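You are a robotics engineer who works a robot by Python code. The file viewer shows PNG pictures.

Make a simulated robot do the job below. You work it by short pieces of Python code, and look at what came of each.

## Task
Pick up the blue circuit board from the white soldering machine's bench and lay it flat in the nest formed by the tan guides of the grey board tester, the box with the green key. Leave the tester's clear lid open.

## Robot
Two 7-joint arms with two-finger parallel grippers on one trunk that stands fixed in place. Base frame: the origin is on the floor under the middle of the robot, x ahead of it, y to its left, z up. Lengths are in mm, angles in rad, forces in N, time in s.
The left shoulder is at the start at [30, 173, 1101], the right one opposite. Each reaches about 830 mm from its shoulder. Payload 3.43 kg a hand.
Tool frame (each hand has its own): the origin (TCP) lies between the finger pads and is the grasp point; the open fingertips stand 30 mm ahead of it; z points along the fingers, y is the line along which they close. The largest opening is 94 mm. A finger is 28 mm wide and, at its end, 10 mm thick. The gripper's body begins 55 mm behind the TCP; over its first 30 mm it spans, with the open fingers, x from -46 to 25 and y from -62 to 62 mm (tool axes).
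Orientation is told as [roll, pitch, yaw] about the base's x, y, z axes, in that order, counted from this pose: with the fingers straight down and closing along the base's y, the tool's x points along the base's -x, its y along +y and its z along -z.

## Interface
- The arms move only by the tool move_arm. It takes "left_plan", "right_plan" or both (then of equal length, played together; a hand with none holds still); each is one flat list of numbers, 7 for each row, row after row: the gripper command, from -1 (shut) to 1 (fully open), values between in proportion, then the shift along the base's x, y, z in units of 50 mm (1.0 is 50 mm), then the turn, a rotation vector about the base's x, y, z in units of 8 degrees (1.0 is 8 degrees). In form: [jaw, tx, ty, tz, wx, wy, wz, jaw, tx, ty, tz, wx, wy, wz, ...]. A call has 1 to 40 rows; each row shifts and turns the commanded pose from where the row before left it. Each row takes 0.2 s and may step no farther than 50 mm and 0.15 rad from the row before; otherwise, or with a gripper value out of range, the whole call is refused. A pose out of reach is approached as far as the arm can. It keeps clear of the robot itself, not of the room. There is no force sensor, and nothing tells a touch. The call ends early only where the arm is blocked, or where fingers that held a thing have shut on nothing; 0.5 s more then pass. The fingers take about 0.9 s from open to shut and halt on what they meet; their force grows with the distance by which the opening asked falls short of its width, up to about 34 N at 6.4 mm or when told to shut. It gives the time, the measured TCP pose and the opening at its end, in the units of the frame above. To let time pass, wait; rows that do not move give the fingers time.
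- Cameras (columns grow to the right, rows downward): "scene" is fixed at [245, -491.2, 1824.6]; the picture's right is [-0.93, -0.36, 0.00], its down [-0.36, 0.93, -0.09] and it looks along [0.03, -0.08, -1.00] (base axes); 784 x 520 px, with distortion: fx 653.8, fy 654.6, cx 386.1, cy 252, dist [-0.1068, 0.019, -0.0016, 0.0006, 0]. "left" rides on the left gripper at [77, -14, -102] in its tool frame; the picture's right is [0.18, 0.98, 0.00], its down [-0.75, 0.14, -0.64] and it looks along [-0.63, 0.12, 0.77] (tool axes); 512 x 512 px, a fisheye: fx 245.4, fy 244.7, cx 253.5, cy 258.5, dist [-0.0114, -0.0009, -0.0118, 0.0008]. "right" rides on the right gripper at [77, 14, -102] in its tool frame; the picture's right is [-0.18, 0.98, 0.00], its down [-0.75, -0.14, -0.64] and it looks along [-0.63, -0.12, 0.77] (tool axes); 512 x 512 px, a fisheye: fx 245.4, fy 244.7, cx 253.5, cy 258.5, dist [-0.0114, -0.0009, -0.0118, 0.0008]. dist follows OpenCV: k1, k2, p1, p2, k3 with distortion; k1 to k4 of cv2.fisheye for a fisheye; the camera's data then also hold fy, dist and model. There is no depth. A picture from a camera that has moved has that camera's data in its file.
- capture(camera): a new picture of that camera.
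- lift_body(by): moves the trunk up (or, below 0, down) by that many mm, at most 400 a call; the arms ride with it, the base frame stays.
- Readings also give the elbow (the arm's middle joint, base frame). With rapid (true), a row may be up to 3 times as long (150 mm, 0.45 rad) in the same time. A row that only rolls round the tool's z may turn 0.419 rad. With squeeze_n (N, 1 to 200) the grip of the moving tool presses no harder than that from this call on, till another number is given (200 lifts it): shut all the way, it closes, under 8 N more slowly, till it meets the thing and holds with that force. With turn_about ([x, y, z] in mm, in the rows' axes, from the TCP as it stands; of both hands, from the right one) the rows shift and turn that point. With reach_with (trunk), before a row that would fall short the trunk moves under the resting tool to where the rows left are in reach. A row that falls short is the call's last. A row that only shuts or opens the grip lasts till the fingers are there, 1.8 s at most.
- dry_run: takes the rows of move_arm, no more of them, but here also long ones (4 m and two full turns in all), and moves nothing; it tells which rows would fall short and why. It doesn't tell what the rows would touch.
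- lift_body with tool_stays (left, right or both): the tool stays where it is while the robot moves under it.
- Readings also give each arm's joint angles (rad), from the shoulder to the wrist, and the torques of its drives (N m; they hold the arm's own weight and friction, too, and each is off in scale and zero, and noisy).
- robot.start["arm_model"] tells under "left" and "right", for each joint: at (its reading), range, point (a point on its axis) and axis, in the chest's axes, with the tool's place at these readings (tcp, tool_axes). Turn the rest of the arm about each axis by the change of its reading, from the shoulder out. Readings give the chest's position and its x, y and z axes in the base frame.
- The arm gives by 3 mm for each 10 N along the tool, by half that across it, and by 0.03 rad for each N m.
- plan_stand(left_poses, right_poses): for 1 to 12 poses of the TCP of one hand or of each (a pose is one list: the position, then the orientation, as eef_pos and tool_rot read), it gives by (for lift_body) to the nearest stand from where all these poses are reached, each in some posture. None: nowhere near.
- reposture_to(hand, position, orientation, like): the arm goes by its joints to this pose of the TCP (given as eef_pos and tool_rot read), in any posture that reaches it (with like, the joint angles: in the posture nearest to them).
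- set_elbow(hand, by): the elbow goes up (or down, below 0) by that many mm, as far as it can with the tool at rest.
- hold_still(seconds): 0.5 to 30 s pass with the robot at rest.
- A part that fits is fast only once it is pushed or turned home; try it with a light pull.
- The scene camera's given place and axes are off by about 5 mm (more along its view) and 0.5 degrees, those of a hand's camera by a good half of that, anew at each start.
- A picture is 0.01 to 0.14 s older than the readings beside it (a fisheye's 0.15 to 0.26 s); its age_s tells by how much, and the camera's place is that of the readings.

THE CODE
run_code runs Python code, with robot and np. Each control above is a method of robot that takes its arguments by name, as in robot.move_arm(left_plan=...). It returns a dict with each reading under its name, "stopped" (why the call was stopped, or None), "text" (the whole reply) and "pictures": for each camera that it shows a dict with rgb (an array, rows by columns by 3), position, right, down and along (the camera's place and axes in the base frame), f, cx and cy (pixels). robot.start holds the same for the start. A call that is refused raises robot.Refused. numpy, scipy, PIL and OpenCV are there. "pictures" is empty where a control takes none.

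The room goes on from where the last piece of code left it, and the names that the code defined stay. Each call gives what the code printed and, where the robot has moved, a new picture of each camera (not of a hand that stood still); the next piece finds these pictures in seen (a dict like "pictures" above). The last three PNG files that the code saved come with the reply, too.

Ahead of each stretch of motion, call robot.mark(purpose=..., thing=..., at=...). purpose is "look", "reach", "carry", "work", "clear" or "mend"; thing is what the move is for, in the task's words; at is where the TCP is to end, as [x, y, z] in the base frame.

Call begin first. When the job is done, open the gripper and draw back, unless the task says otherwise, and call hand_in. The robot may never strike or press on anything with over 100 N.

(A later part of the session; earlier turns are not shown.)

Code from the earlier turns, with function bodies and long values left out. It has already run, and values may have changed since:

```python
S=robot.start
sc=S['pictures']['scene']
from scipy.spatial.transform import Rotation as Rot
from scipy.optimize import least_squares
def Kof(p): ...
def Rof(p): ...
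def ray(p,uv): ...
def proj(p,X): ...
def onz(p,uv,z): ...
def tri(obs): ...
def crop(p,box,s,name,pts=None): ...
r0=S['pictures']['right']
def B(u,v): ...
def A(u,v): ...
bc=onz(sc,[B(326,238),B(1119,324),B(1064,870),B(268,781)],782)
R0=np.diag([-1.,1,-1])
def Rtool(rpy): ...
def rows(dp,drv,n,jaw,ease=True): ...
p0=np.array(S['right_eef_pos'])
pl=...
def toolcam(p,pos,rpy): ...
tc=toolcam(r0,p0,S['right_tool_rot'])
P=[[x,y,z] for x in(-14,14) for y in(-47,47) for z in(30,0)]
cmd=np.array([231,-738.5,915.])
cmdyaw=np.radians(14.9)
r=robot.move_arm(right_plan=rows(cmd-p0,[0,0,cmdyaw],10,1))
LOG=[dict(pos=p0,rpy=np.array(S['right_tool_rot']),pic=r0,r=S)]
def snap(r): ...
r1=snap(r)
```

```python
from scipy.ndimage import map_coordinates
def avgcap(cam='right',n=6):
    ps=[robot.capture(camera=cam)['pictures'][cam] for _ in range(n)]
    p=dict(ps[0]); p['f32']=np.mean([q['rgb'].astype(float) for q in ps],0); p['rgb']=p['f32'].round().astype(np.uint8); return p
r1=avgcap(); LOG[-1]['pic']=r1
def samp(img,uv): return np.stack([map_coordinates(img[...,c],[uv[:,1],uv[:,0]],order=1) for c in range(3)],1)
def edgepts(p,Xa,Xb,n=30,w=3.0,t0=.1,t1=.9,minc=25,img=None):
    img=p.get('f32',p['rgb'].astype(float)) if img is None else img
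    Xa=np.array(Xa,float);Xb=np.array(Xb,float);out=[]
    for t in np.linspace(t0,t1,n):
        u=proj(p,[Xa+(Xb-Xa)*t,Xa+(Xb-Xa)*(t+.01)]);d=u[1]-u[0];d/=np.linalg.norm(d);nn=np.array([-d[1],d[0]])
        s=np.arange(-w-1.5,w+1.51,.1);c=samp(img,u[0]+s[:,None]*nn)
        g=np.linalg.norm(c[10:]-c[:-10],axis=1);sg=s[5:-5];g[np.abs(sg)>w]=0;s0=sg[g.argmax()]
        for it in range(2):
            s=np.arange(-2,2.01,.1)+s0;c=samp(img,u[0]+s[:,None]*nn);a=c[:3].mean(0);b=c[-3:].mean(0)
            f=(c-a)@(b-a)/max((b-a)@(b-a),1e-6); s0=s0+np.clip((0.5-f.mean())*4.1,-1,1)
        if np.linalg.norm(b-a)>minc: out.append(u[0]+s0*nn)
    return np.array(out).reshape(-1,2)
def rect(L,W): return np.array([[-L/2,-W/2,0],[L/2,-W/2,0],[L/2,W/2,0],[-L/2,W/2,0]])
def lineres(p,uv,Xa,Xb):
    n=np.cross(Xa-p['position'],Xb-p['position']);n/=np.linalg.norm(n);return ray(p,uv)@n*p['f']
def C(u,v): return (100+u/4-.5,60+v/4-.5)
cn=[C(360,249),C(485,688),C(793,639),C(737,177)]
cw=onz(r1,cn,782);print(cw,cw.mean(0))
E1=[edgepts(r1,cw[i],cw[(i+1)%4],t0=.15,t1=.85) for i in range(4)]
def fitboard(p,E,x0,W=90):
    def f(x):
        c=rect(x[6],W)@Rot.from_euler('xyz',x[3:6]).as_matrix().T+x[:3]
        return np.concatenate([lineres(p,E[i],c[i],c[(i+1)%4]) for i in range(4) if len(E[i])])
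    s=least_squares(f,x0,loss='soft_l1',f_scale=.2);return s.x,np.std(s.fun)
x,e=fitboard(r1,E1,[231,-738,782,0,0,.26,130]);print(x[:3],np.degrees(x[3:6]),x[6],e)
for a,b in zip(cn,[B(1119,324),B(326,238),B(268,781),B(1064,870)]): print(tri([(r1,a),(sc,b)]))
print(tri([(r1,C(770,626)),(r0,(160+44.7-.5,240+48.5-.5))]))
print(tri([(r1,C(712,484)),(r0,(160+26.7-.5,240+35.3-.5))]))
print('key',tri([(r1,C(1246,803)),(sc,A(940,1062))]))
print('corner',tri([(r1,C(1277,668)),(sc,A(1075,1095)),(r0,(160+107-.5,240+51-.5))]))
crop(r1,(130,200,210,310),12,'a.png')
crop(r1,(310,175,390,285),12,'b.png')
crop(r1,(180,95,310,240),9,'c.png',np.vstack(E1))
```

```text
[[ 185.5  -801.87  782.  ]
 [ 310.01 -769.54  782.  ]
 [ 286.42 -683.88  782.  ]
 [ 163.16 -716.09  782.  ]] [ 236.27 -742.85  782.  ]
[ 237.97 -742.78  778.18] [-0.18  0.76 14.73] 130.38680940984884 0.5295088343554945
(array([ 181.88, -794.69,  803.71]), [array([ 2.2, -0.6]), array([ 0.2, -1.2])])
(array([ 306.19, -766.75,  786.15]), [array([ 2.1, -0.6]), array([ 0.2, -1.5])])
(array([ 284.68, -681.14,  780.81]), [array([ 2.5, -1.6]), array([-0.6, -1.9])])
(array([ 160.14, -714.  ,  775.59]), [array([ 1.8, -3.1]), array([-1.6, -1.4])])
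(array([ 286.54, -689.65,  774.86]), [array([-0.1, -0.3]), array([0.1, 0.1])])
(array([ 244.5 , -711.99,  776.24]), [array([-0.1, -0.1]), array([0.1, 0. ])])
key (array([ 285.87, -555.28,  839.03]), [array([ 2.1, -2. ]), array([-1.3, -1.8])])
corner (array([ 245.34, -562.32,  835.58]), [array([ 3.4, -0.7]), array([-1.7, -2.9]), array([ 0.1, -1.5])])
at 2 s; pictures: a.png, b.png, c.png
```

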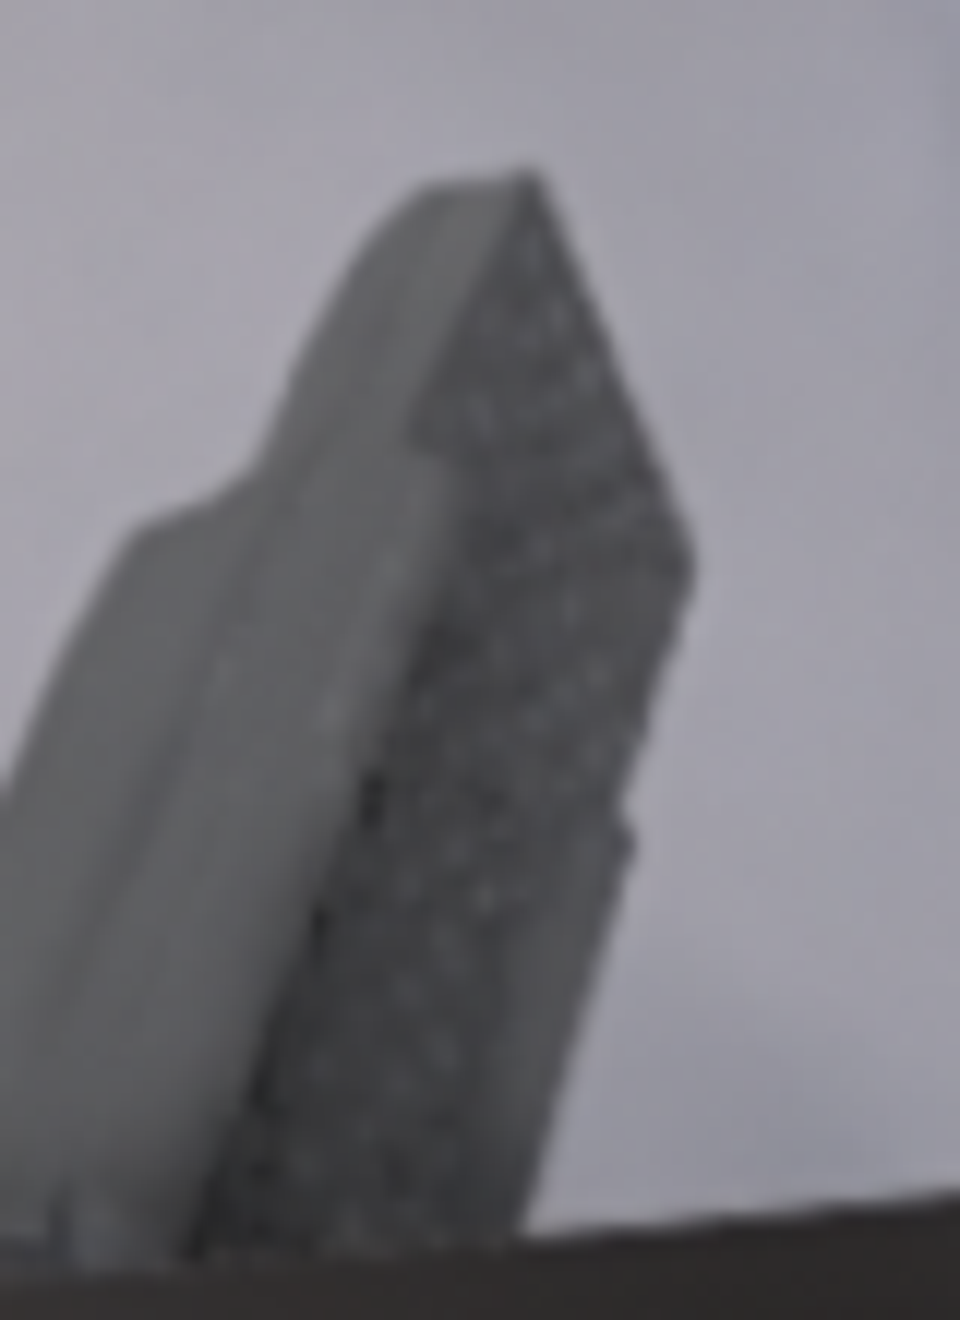

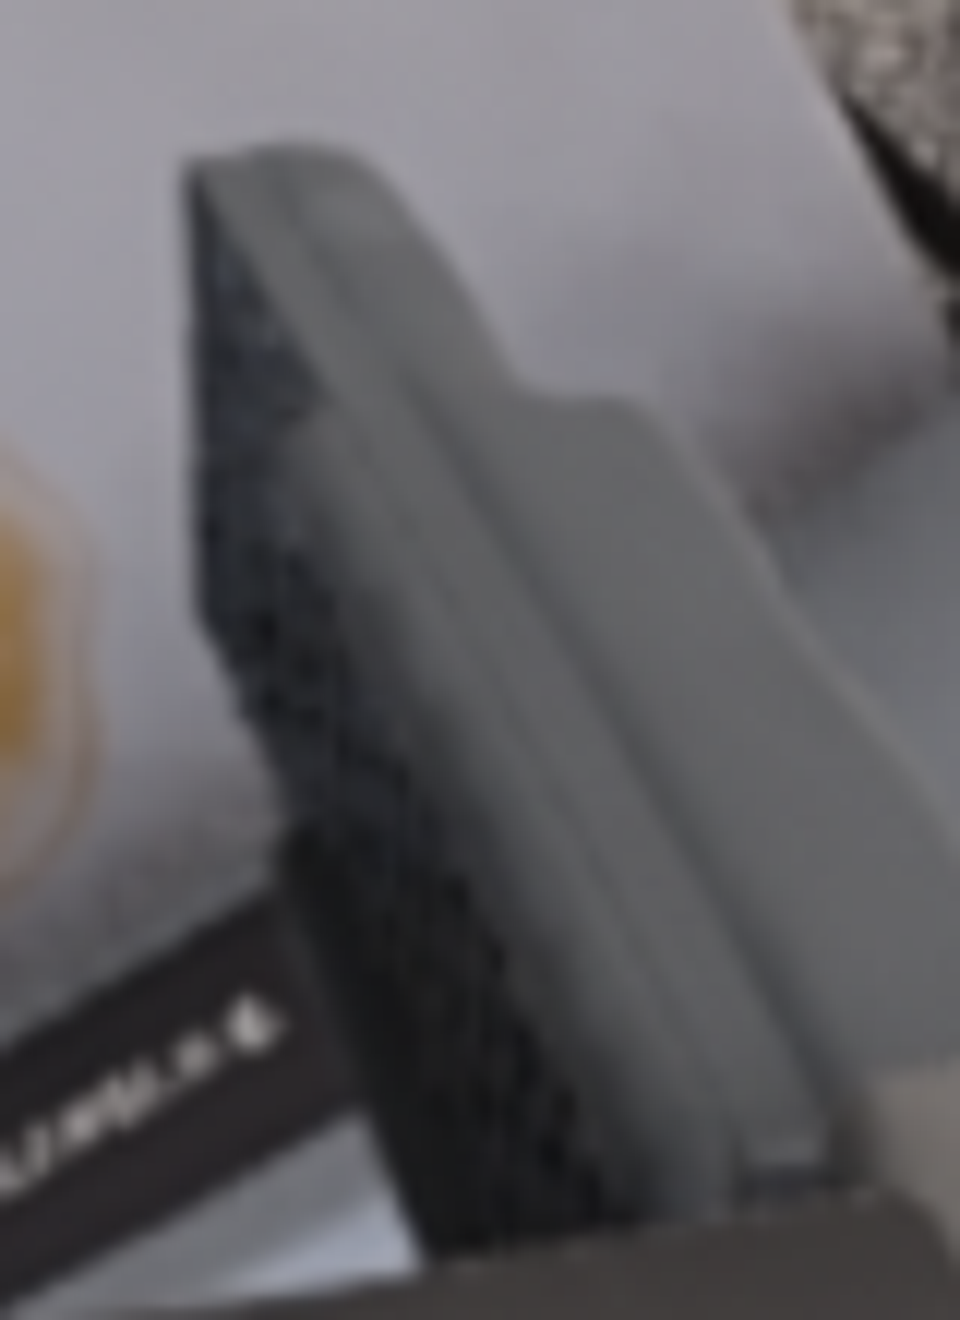

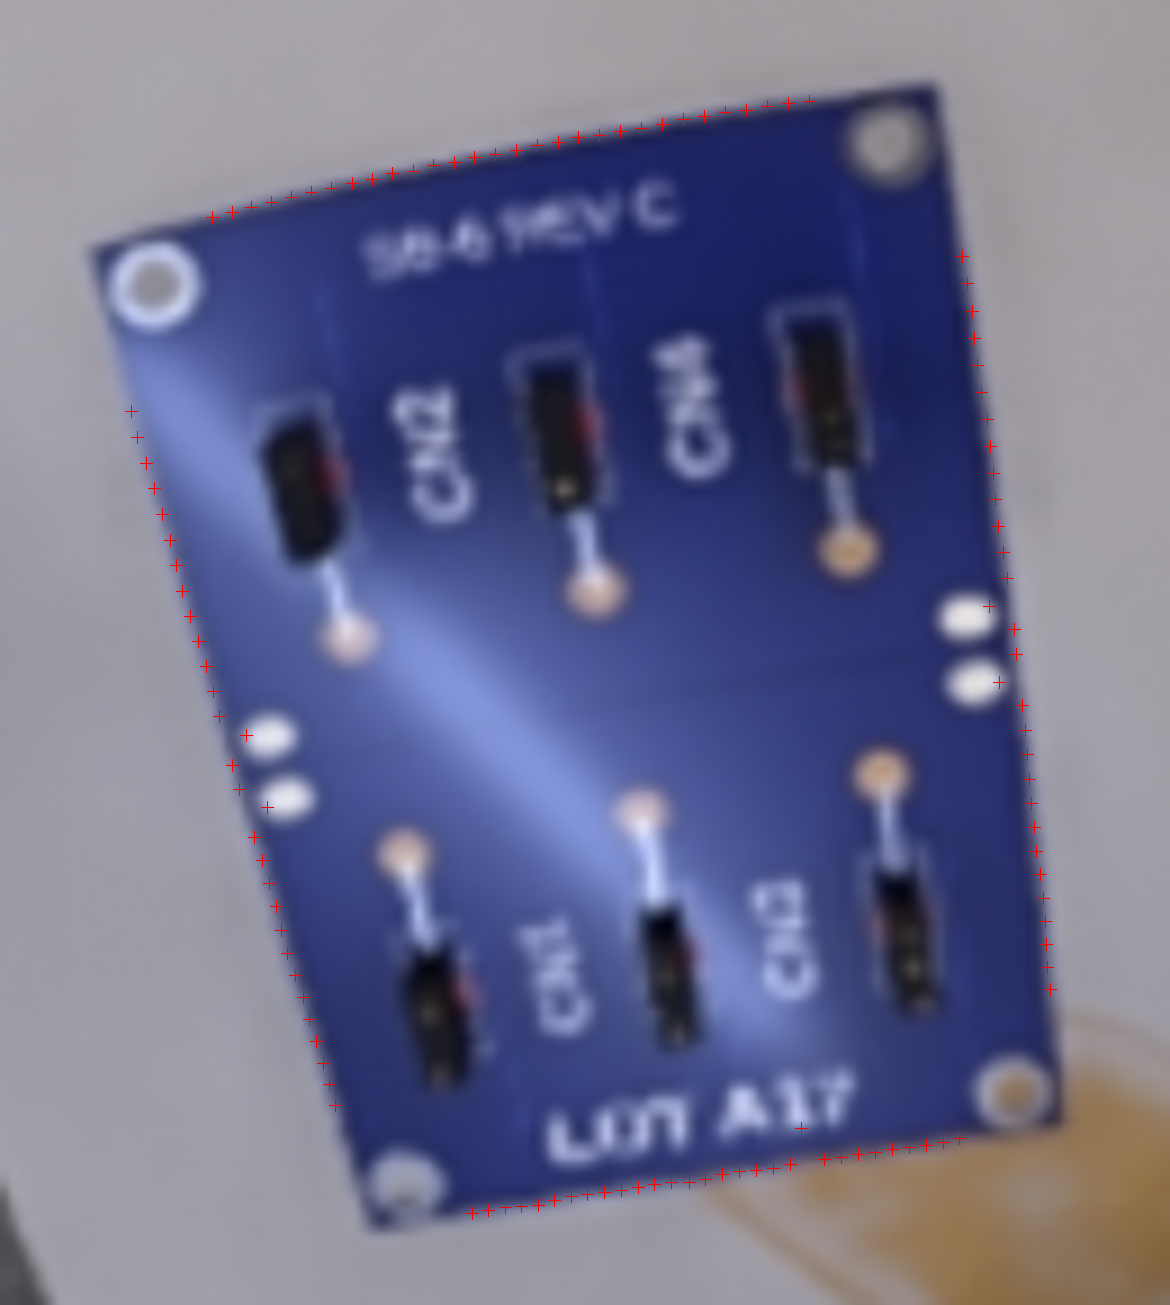

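```python
# nominal camera in tool frame
Rn=np.array([[-0.1826,0.9832,0.0],[-0.7543,-0.1401,-0.6414],[-0.6306,-0.1171,0.7672]]).T
u_,s_,v_=np.linalg.svd(Rn);Rn=u_@v_
def mkcam(base,pos,R):
    q=dict(base);q['position']=np.array(pos,float);q['right'],q['down'],q['along']=R.T;return q
tn=mkcam(r1,[77,14.3,-102],Rn)
def FA(u,v): return (130+u/12-.5,200+v/12-.5)
def FB(u,v): return (310+u/12-.5,175+v/12-.5)
tips=[FA(540,163),FA(702,562),FB(180,157),FB(195,612)]
T=onz(tn,tips,30);print(T,T.mean(0))
def ony(p,uv,y):
    d=ray(p,uv); return p['position']+d*((y-p['position'][1])/d[:,1:2])
print(ony(tn,[FA(540,163),FA(407,432),FA(702,562),FA(622,806),FA(638,845),FA(523,1228),FA(448,455)],T[:2,1].mean()))
print(ony(tn,[FB(180,157),FB(325,395),FB(195,612),FB(290,822),FB(272,865),FB(425,1270)],T[2:,1].mean()))
x,e=fitboard(tn,E1,[0,0,135,0,np.pi,0,130]);print(x[:3],np.degrees(x[3:6]),x[6],e)
def fk(r,side='right'):
    m=S['arm_model'][side];q=np.array(r[side+'_joint angles'])-m['at'];R=np.eye(3);t=np.zeros(3)
    for a,pt,d in zip(m['axis'],m['point'],q):
        Ri=Rot.from_rotvec(np.array(a)/np.linalg.norm(a)*d).as_matrix();ti=pt-Ri@pt;t=R@ti+t;R=R@Ri
    return R@m['tcp']+t+np.array([0,0,r['chest position'][2]]),Rot.from_matrix(R).as_euler('xyz')
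for e in LOG:
    p=e['pic'];R=Rof(p)@Rn.T
    print(e['pos'],np.degrees(e['rpy']),'fk',fk(e['r'])[0],np.degrees(fk(e['r'])[1]),'cam',p['position']-R@tn['position'],Rot.from_matrix(R@R0).as_euler('xyz',degrees=True))
```

```text
[[ 14.6  -48.18  30.  ]
 [-12.46 -48.28  30.  ]
 [ 14.81  45.53  30.  ]
 [-12.47  45.56  30.  ]] [ 1.12 -1.34 30.  ]
[[ 14.55 -48.23  30.11]
 [ 14.18 -48.23   5.5 ]
 [-12.38 -48.23  29.89]
 [-12.48 -48.23   8.9 ]
 [-15.01 -48.23   8.6 ]
 [-14.91 -48.23 -17.91]
 [ 10.94 -48.23   8.14]]
[[ 14.78  45.54  30.06]
 [ 14.87  45.54   4.67]
 [-12.42  45.54  29.94]
 [-11.81  45.54   9.81]
 [-17.    45.54  13.06]
 [-17.46  45.54 -15.65]]
[ -6.47  -6.56 136.62] [ -0.32 180.73   0.41] 130.37876208277024 0.5295418368601088
[  37.6 -544.4 1001.2] [0.06 0.11 0.06] fk [  37.89 -544.58 1000.  ] [ 0.09 -0.01  0.07] cam [  37.94 -544.73  999.14] [ 0.02 -0.03 -0.05]
[ 230.5 -737.7  913.4] [ 0.   -0.06 15.07] fk [ 230.79 -737.63  914.72] [ 0.01 -0.01 15.12] cam [ 230.15 -738.46  914.83] [ 0.14  0.03 15.13]
at 2 s; pictures: none, as the robot has not moved
```

```python
d=np.array([7.6,-3.2,-80]);cmd=cmd+d;cmdyaw+=np.radians(-.35)
r=robot.move_arm(right_plan=rows(d,[0,0,np.radians(-.35)],6,1))
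def show(r):
    for k in('t','stopped','right_eef_pos','right_tool_rot','right_grip_width','right_joint angles','right_joint torques','chest position'): print(k,np.array(r[k]).tolist())
    print('cmd',cmd,np.degrees(cmdyaw),'fk',fk(r)[0],np.degrees(fk(r)[1]))
def snap(r):
    p=avgcap(); LOG.append(dict(pos=np.array(r['right_eef_pos']),rpy=np.array(r['right_tool_rot']),pic=p,r=r))
    R=Rof(p)@Rn.T;print('cam',p['position']-R@tn['position'],Rot.from_matrix(R@R0).as_euler('xyz',degrees=True))
    return p
show(r);r2=snap(r)
def corners(x,W=90): return rect(x[6],W)@Rot.from_euler('xyz',x[3:6]).as_matrix().T+x[:3]
xb,_=fitboard(r1,E1,[231,-738,782,0,0,.26,130])
crop(r2,(130,90,380,310),5,'a.png',proj(r2,corners(xb)))
```

```text
t 4.2
stopped None
right_eef_pos [240.2, -743.5, 833.3]
right_tool_rot [-0.001, 0.001, 0.254]
right_grip_width 93.8
right_joint angles [1.199, 1.03, -0.037, 0.658, -0.098, 1.129, -1.438]
right_joint torques [-2.62, -16.25, -0.55, -3.69, 0.33, -0.27, 0.07]
chest position [0.1, 0.8, 1101.0]
cmd [ 238.6 -741.7  835. ] 14.55 fk [ 239.32 -742.21  833.07] [ 0.13  0.   14.49]
cam [ 238.69 -743.41  832.44] [-0.05 -0.02 14.38]
at 4 s; pictures: scene, right, a.png
```

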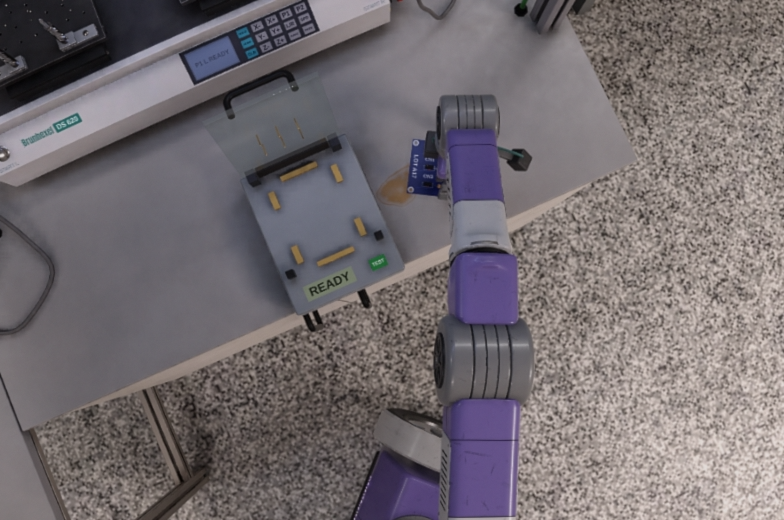

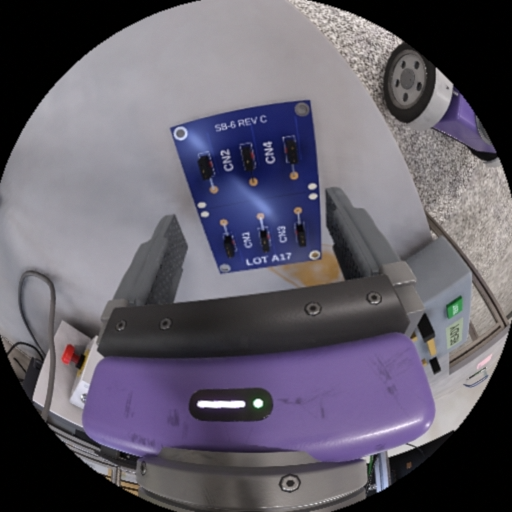

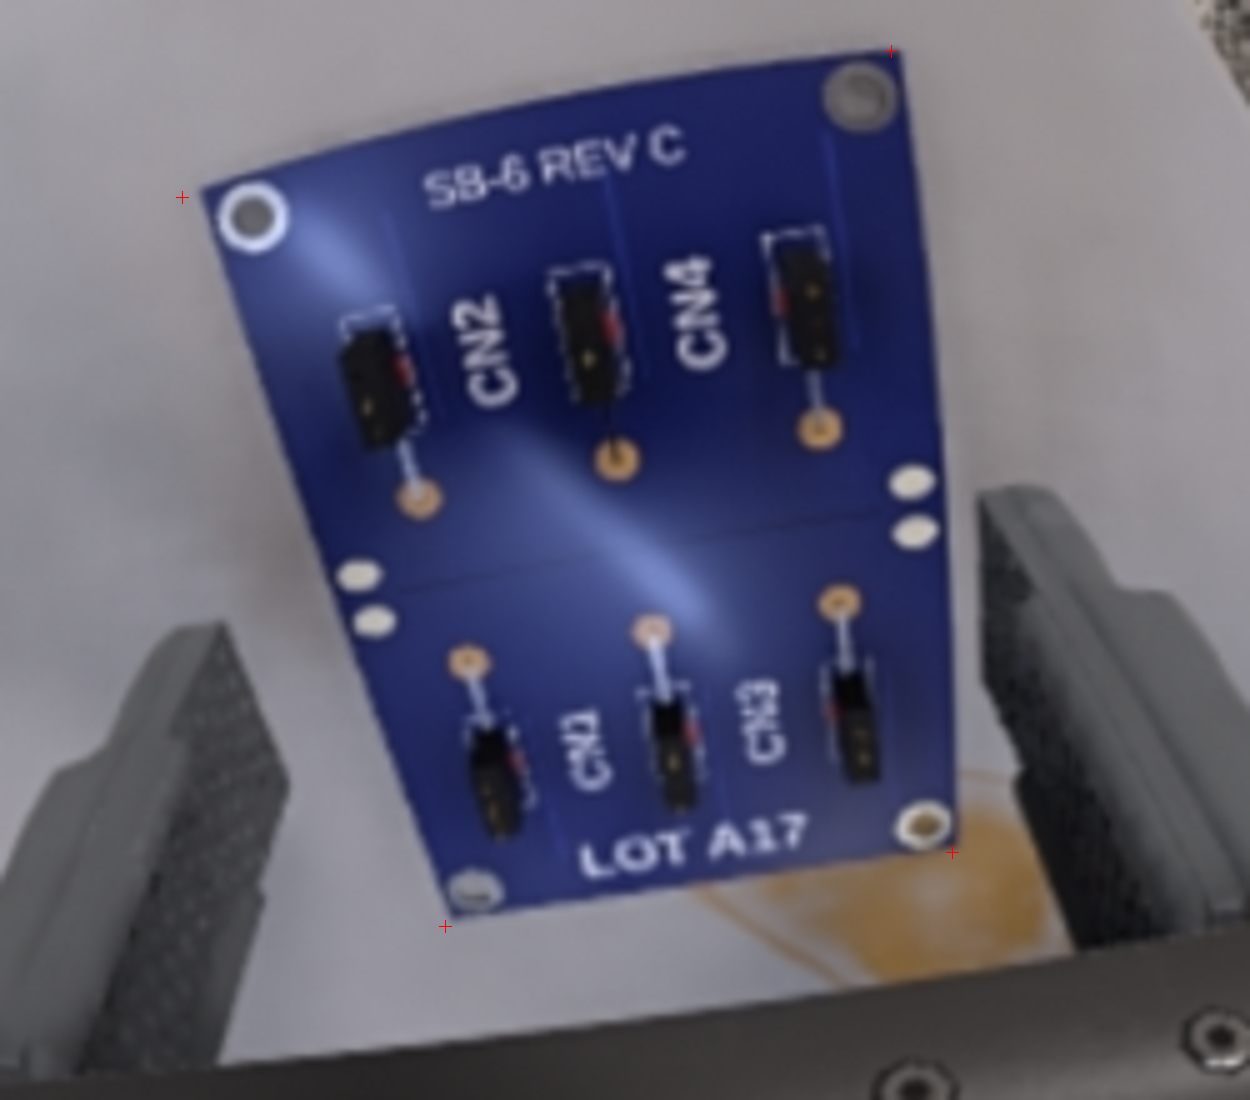

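```python
def D(u,v): return (130+u/5-.5,90+v/5-.5)
def boardfit(p,x0,W=90,w=2.5,segs=None):
    t=mkcam(p,tn['position'],Rn);x=np.array(x0,float)
    for it in range(3):
        c=corners(x,W);E=[]
        for i in range(4):
            a,b=c[i],c[(i+1)%4]
            if i%2==0: e=np.vstack([edgepts(t,a,b,20,w,.12,.38),edgepts(t,a,b,20,w,.62,.88)])
            else: e=edgepts(t,a,b,30,w,.17,.83)
            if it: e=e[np.abs(lineres(t,e,a,b))<.6]
            E.append(e)
        x,s=fitboard(t,E,x,W);w=1.5
    return x,s,E
t2=mkcam(r2,tn['position'],Rn)
cw=onz(t2,[D(200,190),D(452,920),D(958,843),D(903,48)],55);print(cw,cw.mean(0))
x2,s,E2=boardfit(r2,list(cw.mean(0))+[0,np.pi,0,130]);print(x2[:3],np.degrees(x2[3:6]),x2[6],s,[len(e) for e in E2])
x1,s,E1=boardfit(r1,[-6.5,-6.56,136.6,0,np.pi,0,130]);print(x1[:3],np.degrees(x1[3:6]),x1[6],s,[len(e) for e in E1])
for nm,a,b in[('eef',LOG[1]['pos'],LOG[2]['pos']),('fk',fk(LOG[1]['r'])[0],fk(LOG[2]['r'])[0])]:
    print(nm,Rtool([0,0,np.radians(14.6)]).T@(b-a))
# hand pose in the board frame
for x in(x1,x2):
    R=Rot.from_euler('xyz',x[3:6]).as_matrix();print(-R.T@x[:3], (T-x[:3])@R)
crop(r2,(395,225,495,395),8,'a.png')
```

```text
[[ 65.53 -42.51  55.  ]
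 [-63.69 -42.11  55.  ]
 [-62.17  47.26  55.  ]
 [ 66.2   47.29  55.  ]] [ 1.47  2.48 55.  ]
[ 0.75  2.39 55.98] [ -0.24 180.33  -0.1 ] 130.22484425234597 0.08176377796293179 [40, 30, 40, 30]
[ -6.44  -6.58 136.57] [ -0.23 180.67   0.39] 130.32623453804666 0.08787946494916368 [40, 30, 40, 30]
eef [-7.92 -8.06 80.1 ]
fk [-7.11 -6.58 81.64]
[ -8.08   5.99 136.52] [[-22.   -42.17 106.16]
 [  5.06 -42.09 106.47]
 [-22.85  51.53 106.52]
 [  4.42  51.75 106.84]]
[ 0.42 -2.63 55.97] [[-14.09 -50.65  25.69]
 [ 12.97 -50.8   25.84]
 [-14.13  43.05  26.08]
 [ 13.14  43.04  26.24]]
at 4 s; pictures: a.png
```

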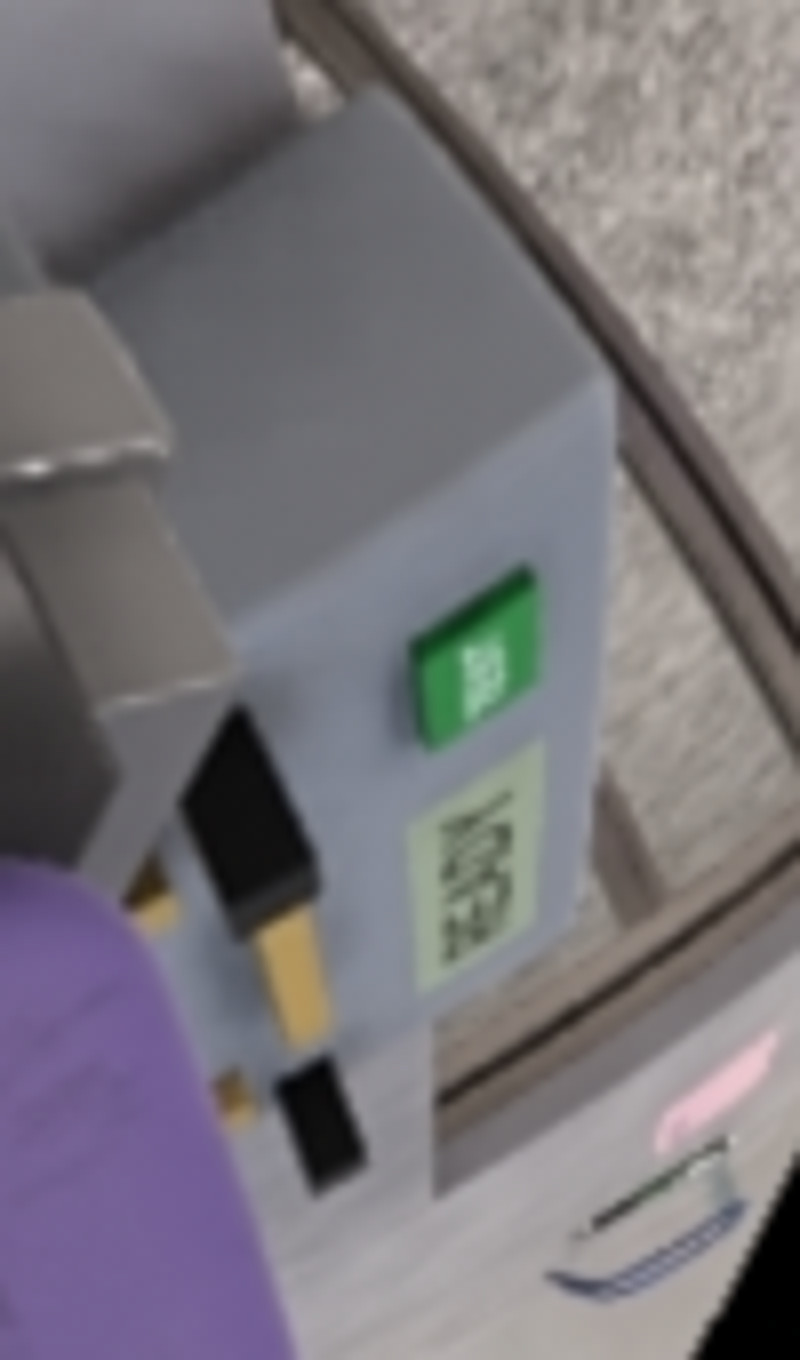

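```python
def toolshift(dx,dy,dz): return Rtool([0,0,cmdyaw])@np.array([dx,dy,dz])
d=toolshift(0,3.6,18);cmd=cmd+d
r=robot.move_arm(right_plan=rows(d,[0,0,0],4,1))
show(r);r3=snap(r)
x3,s,E3=boardfit(r3,x2+np.array([0,-3.6,-18,0,0,0,0]),w=4);print(x3[:3],np.degrees(x3[3:6]),x3[6],s,[len(e) for e in E3])
def rel(x):
    R=Rot.from_euler('xyz',x[3:6]).as_matrix();t=(T-x[:3])@R;print(t,t.mean(0))
rel(x3)
crop(r3,(130,90,380,310),5,'a.png',proj(tn,corners(x3)))
```

```text
t 5.4
stopped None
right_eef_pos [237.6, -739.4, 814.9]
right_tool_rot [0.001, 0.001, 0.254]
right_grip_width 93.8
right_joint angles [1.203, 1.047, -0.038, 0.682, -0.098, 1.086, -1.438]
right_joint torques [-2.88, -16.67, -0.38, -3.89, 0.34, -0.14, 0.08]
chest position [0.1, 0.7, 1100.9]
cmd [ 237.7  -738.22  817.  ] 14.55 fk [ 237.45 -739.34  815.73] [ 0.03  0.02 14.51]
cam [ 236.31 -739.3   814.36] [ 0.11 -0.07 14.39]
[ 0.74 -1.75 38.28] [  0.07 180.    -0.21] 129.6763807499369 0.10445144758625619 [40, 30, 40, 30]
[[-14.03 -46.36   8.34]
 [ 13.03 -46.57   8.34]
 [-13.89  47.34   8.22]
 [ 13.38  47.27   8.22]] [-0.38  0.42  8.28]
at 5 s; pictures: scene, right, a.png
```

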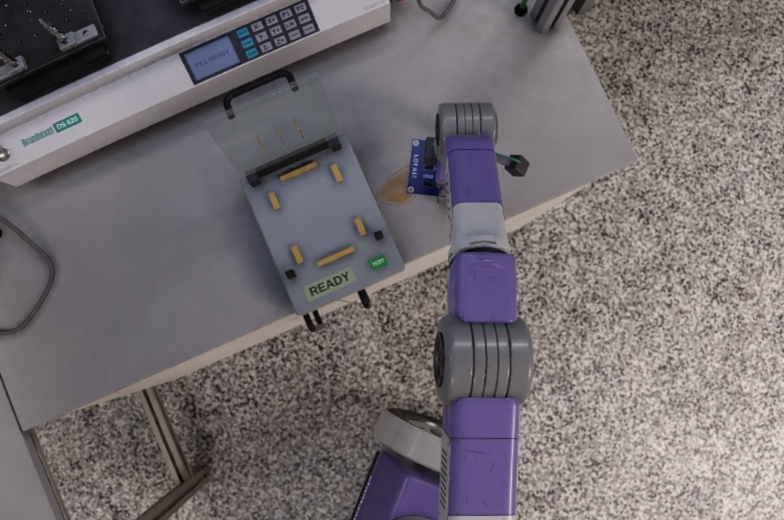

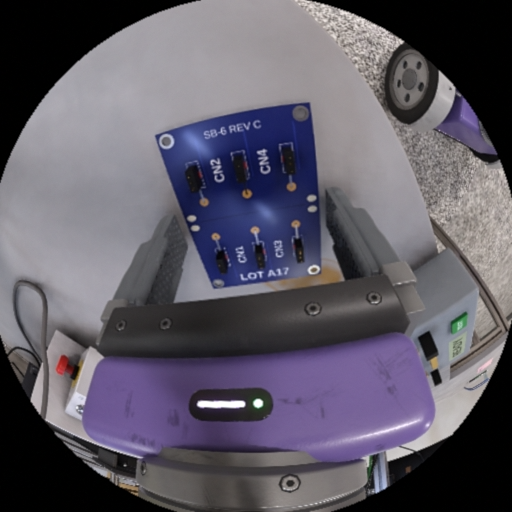

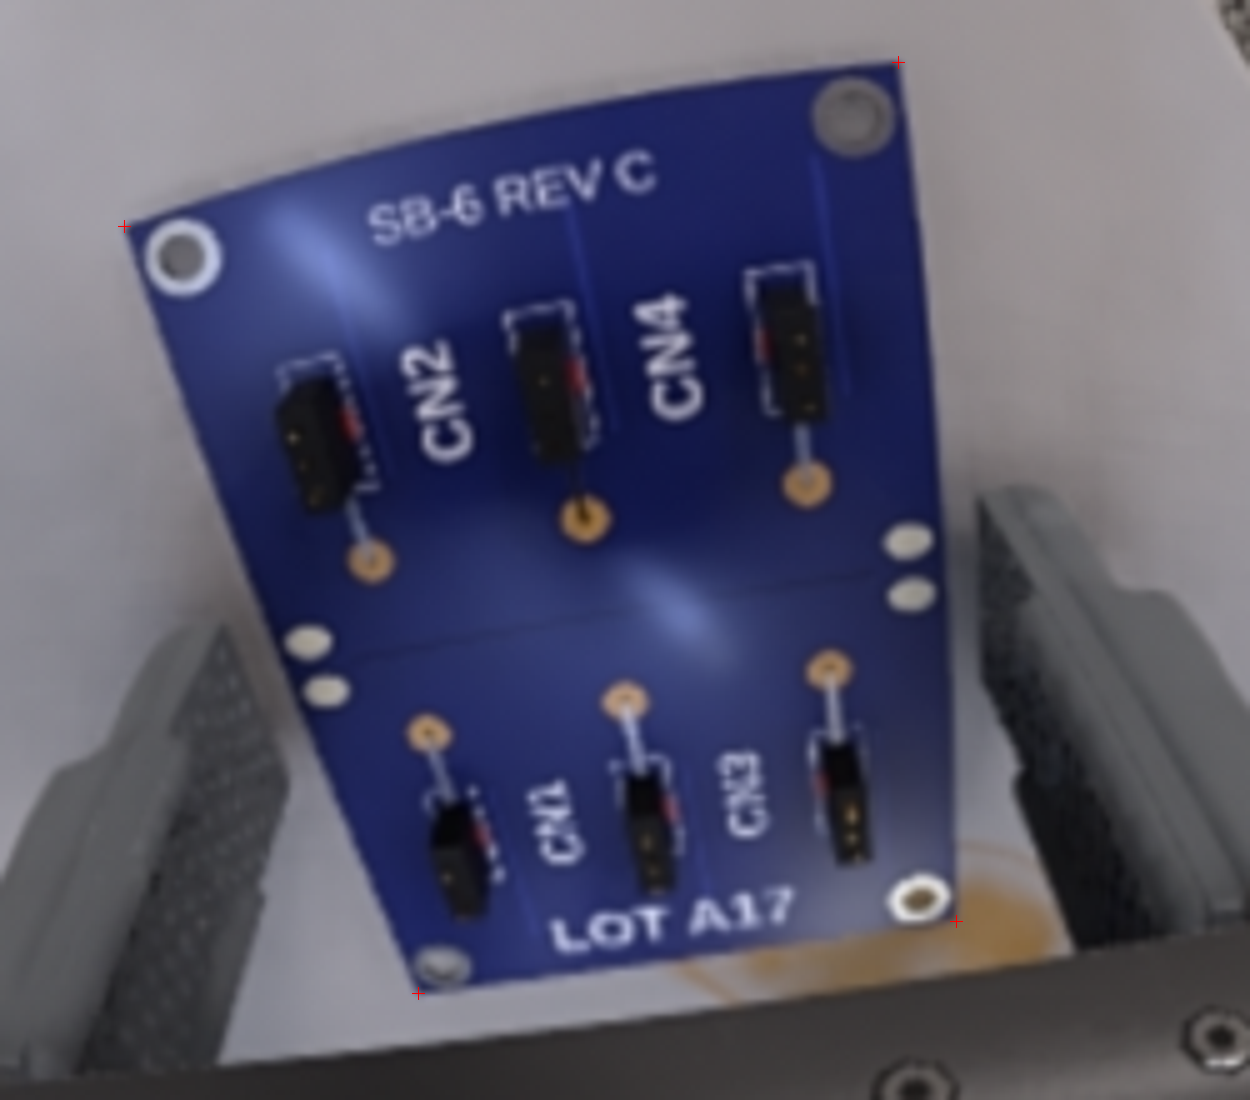

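```python
d=toolshift(0,-0.2,9);cmd=cmd+d
r=robot.move_arm(right_plan=rows(d,[0,0,0],4,1))
show(r);r4=snap(r)
x4,s,E4=boardfit(r4,x3+np.array([0,0.2,-8,0,0,0,0]),w=2.5);print(x4[:3],np.degrees(x4[3:6]),x4[6],s,[len(e) for e in E4])
rel(x4)
crop(r4,(130,90,380,310),5,'a.png',np.vstack(E4))
```

```text
t 6.5
stopped None
right_eef_pos [238.3, -741.8, 810.8]
right_tool_rot [-0.001, 0.001, 0.254]
right_grip_width 93.6
right_joint angles [1.204, 1.068, -0.037, 0.658, -0.098, 1.089, -1.438]
right_joint torques [-2.66, -13.93, -0.62, -2.32, 0.33, 0.1, 0.14]
chest position [0.0, 1.1, 1101.0]
cmd [ 237.75 -738.41  808.  ] 14.55 fk [ 238.33 -739.9   809.89] [ 0.03 -0.   14.49]
cam [ 238.25 -740.31  809.61] [ 0.02 -0.01 14.44]
[ 0.87 -0.43 31.43] [  0.21 179.96  -0.22] 129.7203127333647 0.09549041129350472 [40, 30, 40, 30]
[[-13.91 -47.69   1.61]
 [ 13.15 -47.9    1.59]
 [-13.76  46.02   1.27]
 [ 13.52  45.94   1.25]] [-0.25 -0.91  1.43]
at 6 s; pictures: scene, right, a.png
```

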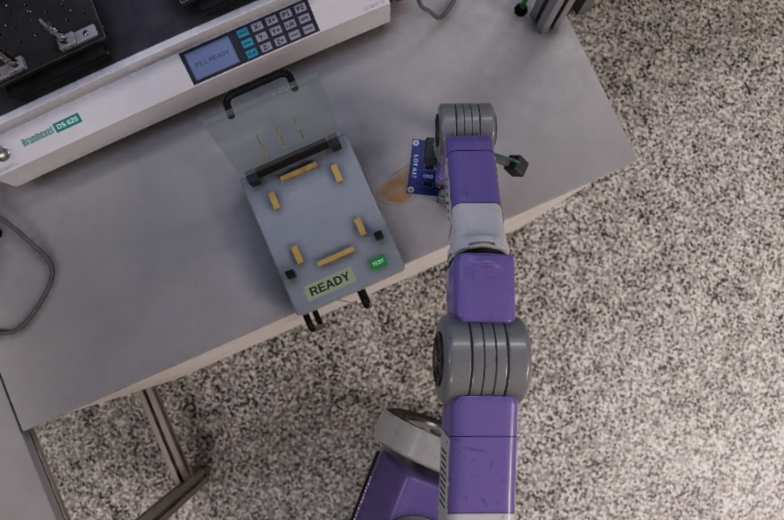

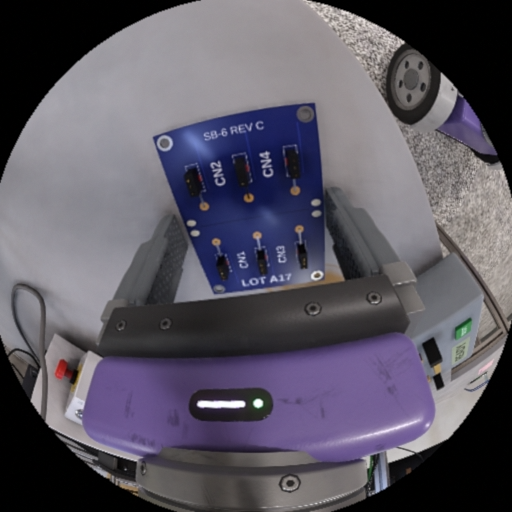

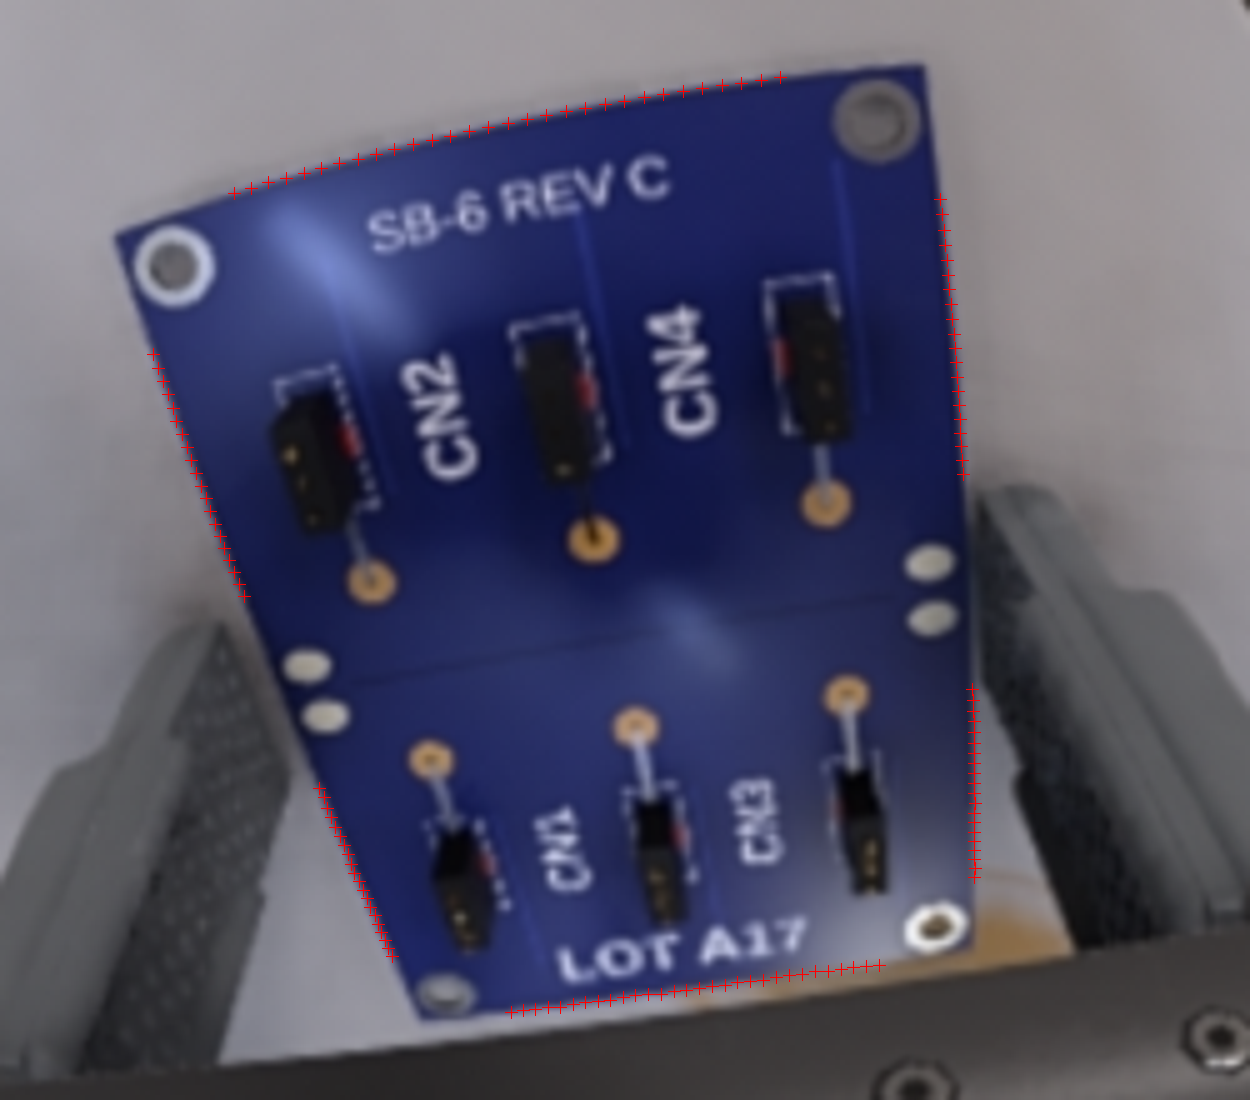

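```python
r=robot.move_arm(right_plan=[-1,0,0,0,0,0,0],squeeze_n=18)
show(r);r5=snap(r)
x5,s,E5=boardfit(r5,x4+np.array([0,-1,0,0,0,0,0]),w=2.5);print(x5[:3],np.degrees(x5[3:6]),x5[6],s,[len(e) for e in E5])
rel(x5)
crop(r5,(130,90,380,310),5,'a.png',np.vstack(E5))
```

```text
t 7.4
stopped None
right_eef_pos [238.2, -741.3, 810.8]
right_tool_rot [-0.001, 0.001, 0.254]
right_grip_width 89.1
right_joint angles [1.204, 1.068, -0.037, 0.658, -0.098, 1.089, -1.438]
right_joint torques [-2.6, -14.25, -0.59, -2.81, 0.31, -0.27, 0.09]
chest position [0.3, 1.2, 1100.9]
cmd [ 237.75 -738.41  808.  ] 14.55 fk [ 238.33 -739.9   809.79] [ 0.03 -0.   14.49]
cam [ 236.77 -739.97  809.2 ] [ 0.06 -0.09 14.47]
[ 0.63 -1.74 31.53] [  0.11 180.07   0.01] 130.01244931838824 0.10625602480684976 [40, 30, 40, 30]
[[-13.97 -46.43   1.6 ]
 [ 13.09 -46.53   1.63]
 [-14.19  47.27   1.42]
 [ 13.08  47.31   1.45]] [-0.5   0.4   1.52]
at 7 s; pictures: scene, right, a.png
```

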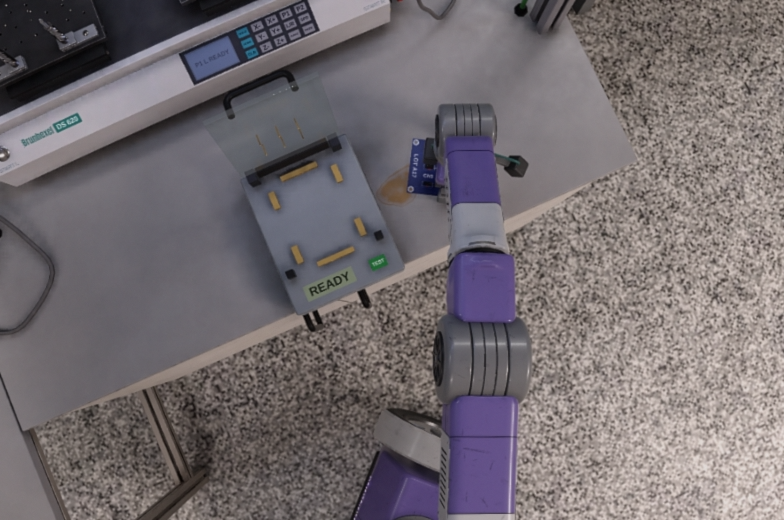

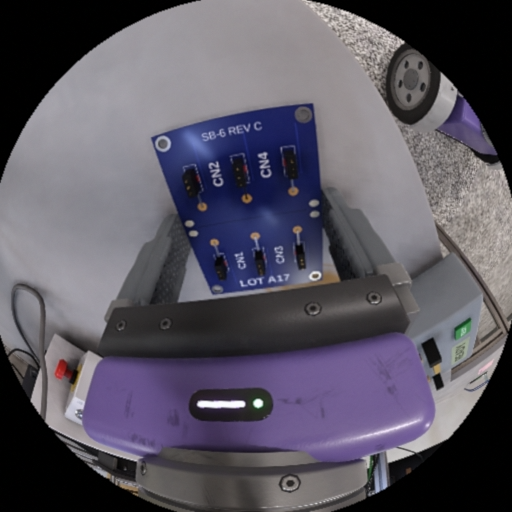

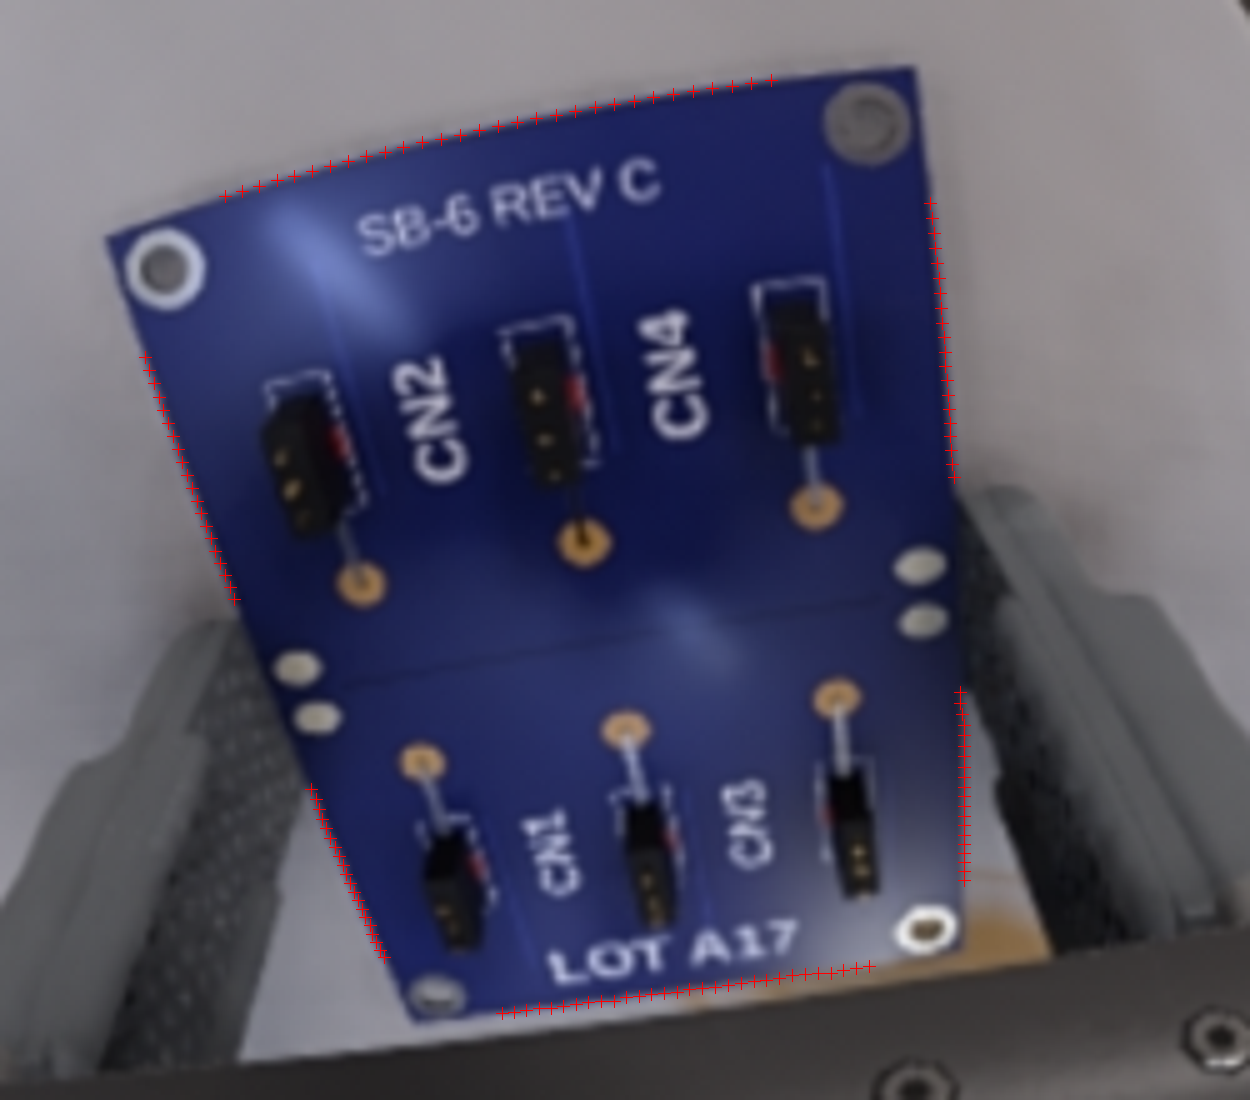

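```python
sc2=dict(sc);sc2['position']=sc['position']+np.array([6.4,-.5,0])
camoff=np.array([77-.6,14.3+1.74,-102-3.1])
def handcam(e):
    pos,rpy=fk(e['r']);R=Rtool(rpy);return mkcam(e['pic'],pos+R@camoff,R@Rn)
H=[handcam(e) for e in LOG]
def G(u,v): return (395+u/8-.5,225+v/8-.5)
print('key',tri([(H[2],G(482,668)),(H[1],C(1246,803)),(sc2,A(940,1062))]))
print('corner',tri([(H[2],G(612,385)),(H[1],C(1277,668)),(sc2,A(1075,1095))]))
print('label',tri([(H[2],G(545,738)),(sc2,A(833,1153))]))
print('post',tri([(H[2],G(280,898)),(sc2,A(944,925))]))
print('guide',tri([(H[2],G(312,1042)),(sc2,A(641,1071))]))
N0=np.array([402,-589,0]);U=np.array([.7059,-.7083,0]);V=np.array([.7083,.7059,0])
def uv(X): X=np.array(X).reshape(-1,3);return np.c_[(X-N0)@U,(X-N0)@V,X[:,2]]
print('hinge',uv(onz(sc2,[A(252,630),A(742,415),A(340,640),A(690,485)],872)))
print('lid top',uv(onz(sc2,[A(62,355),A(643,117)],1012)))
print('probes low',uv(onz(sc2,[A(382,527),A(567,443)],930)))
print('probes high',uv(onz(sc2,[A(353,476),A(543,393)],960)))
```

```text
key (array([ 289.13, -553.72,  841.71]), [array([-0.9,  0.6]), array([ 0.6, -0.4]), array([0.1, 0.1])])
corner (array([ 248.57, -560.32,  836.32]), [array([-0.7, -0.8]), array([1.4, 0.1]), array([-0.3, -0.6])])
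label (array([ 309.14, -516.37,  839.18]), [array([-0.4,  0.3]), array([0.2, 0.3])])
post (array([ 301.81, -590.61,  859.84]), [array([-0.6,  0.5]), array([0.2, 0.4])])
guide (array([ 371.67, -518.28,  846.81]), [array([-0.2,  0.1]), array([0.1, 0.2])])
hinge [[ 93.5   81.58 872.  ]
 [ 94.14 -77.77 872.  ]
 [ 79.97  58.59 872.  ]
 [ 80.79 -55.18 872.  ]]
lid top [[ 140.8    82.07 1012.  ]
 [ 137.49  -79.57 1012.  ]]
probes low [[ 89.31  29.6  930.  ]
 [ 90.29 -27.27 930.  ]]
probes high [[ 96.71  29.18 960.  ]
 [ 96.86 -27.04 960.  ]]
at 7 s; pictures: none, as the robot has not moved
```

```python
robot.mark(purpose="carry",thing="blue circuit board",at=[402,-589,869])
d=np.array([0,0,30.]);cmd=cmd+d
r=robot.move_arm(right_plan=rows(d,[0,0,0],4,-1))
show(r);r6=snap(r)
x6,s,E6=boardfit(r6,x5,w=2.5);print(x6[:3],np.degrees(x6[3:6]),x6[6],s,[len(e) for e in E6])
```

```text
t 8.5
stopped None
right_eef_pos [238.1, -738.8, 835.5]
right_tool_rot [-0.001, 0.001, 0.254]
right_grip_width 89.1
right_joint angles [1.197, 0.998, -0.038, 0.712, -0.099, 1.103, -1.436]
right_joint torques [-3.16, -16.48, -0.42, -3.93, 0.32, -0.15, 0.12]
chest position [1.6, -0.4, 1101.4]
cmd [ 237.75 -738.41  838.  ] 14.55 fk [ 238.43 -739.81  837.6 ] [-0.11 -0.03 14.54]
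cam [ 237.34 -740.12  835.87] [ 0.01 -0.06 14.36]
[ 0.57 -1.77 31.43] [  0.23 180.09   0.  ] 129.9999285610609 0.12961774970321763 [40, 28, 40, 30]
at 8 s; pictures: scene, right
```

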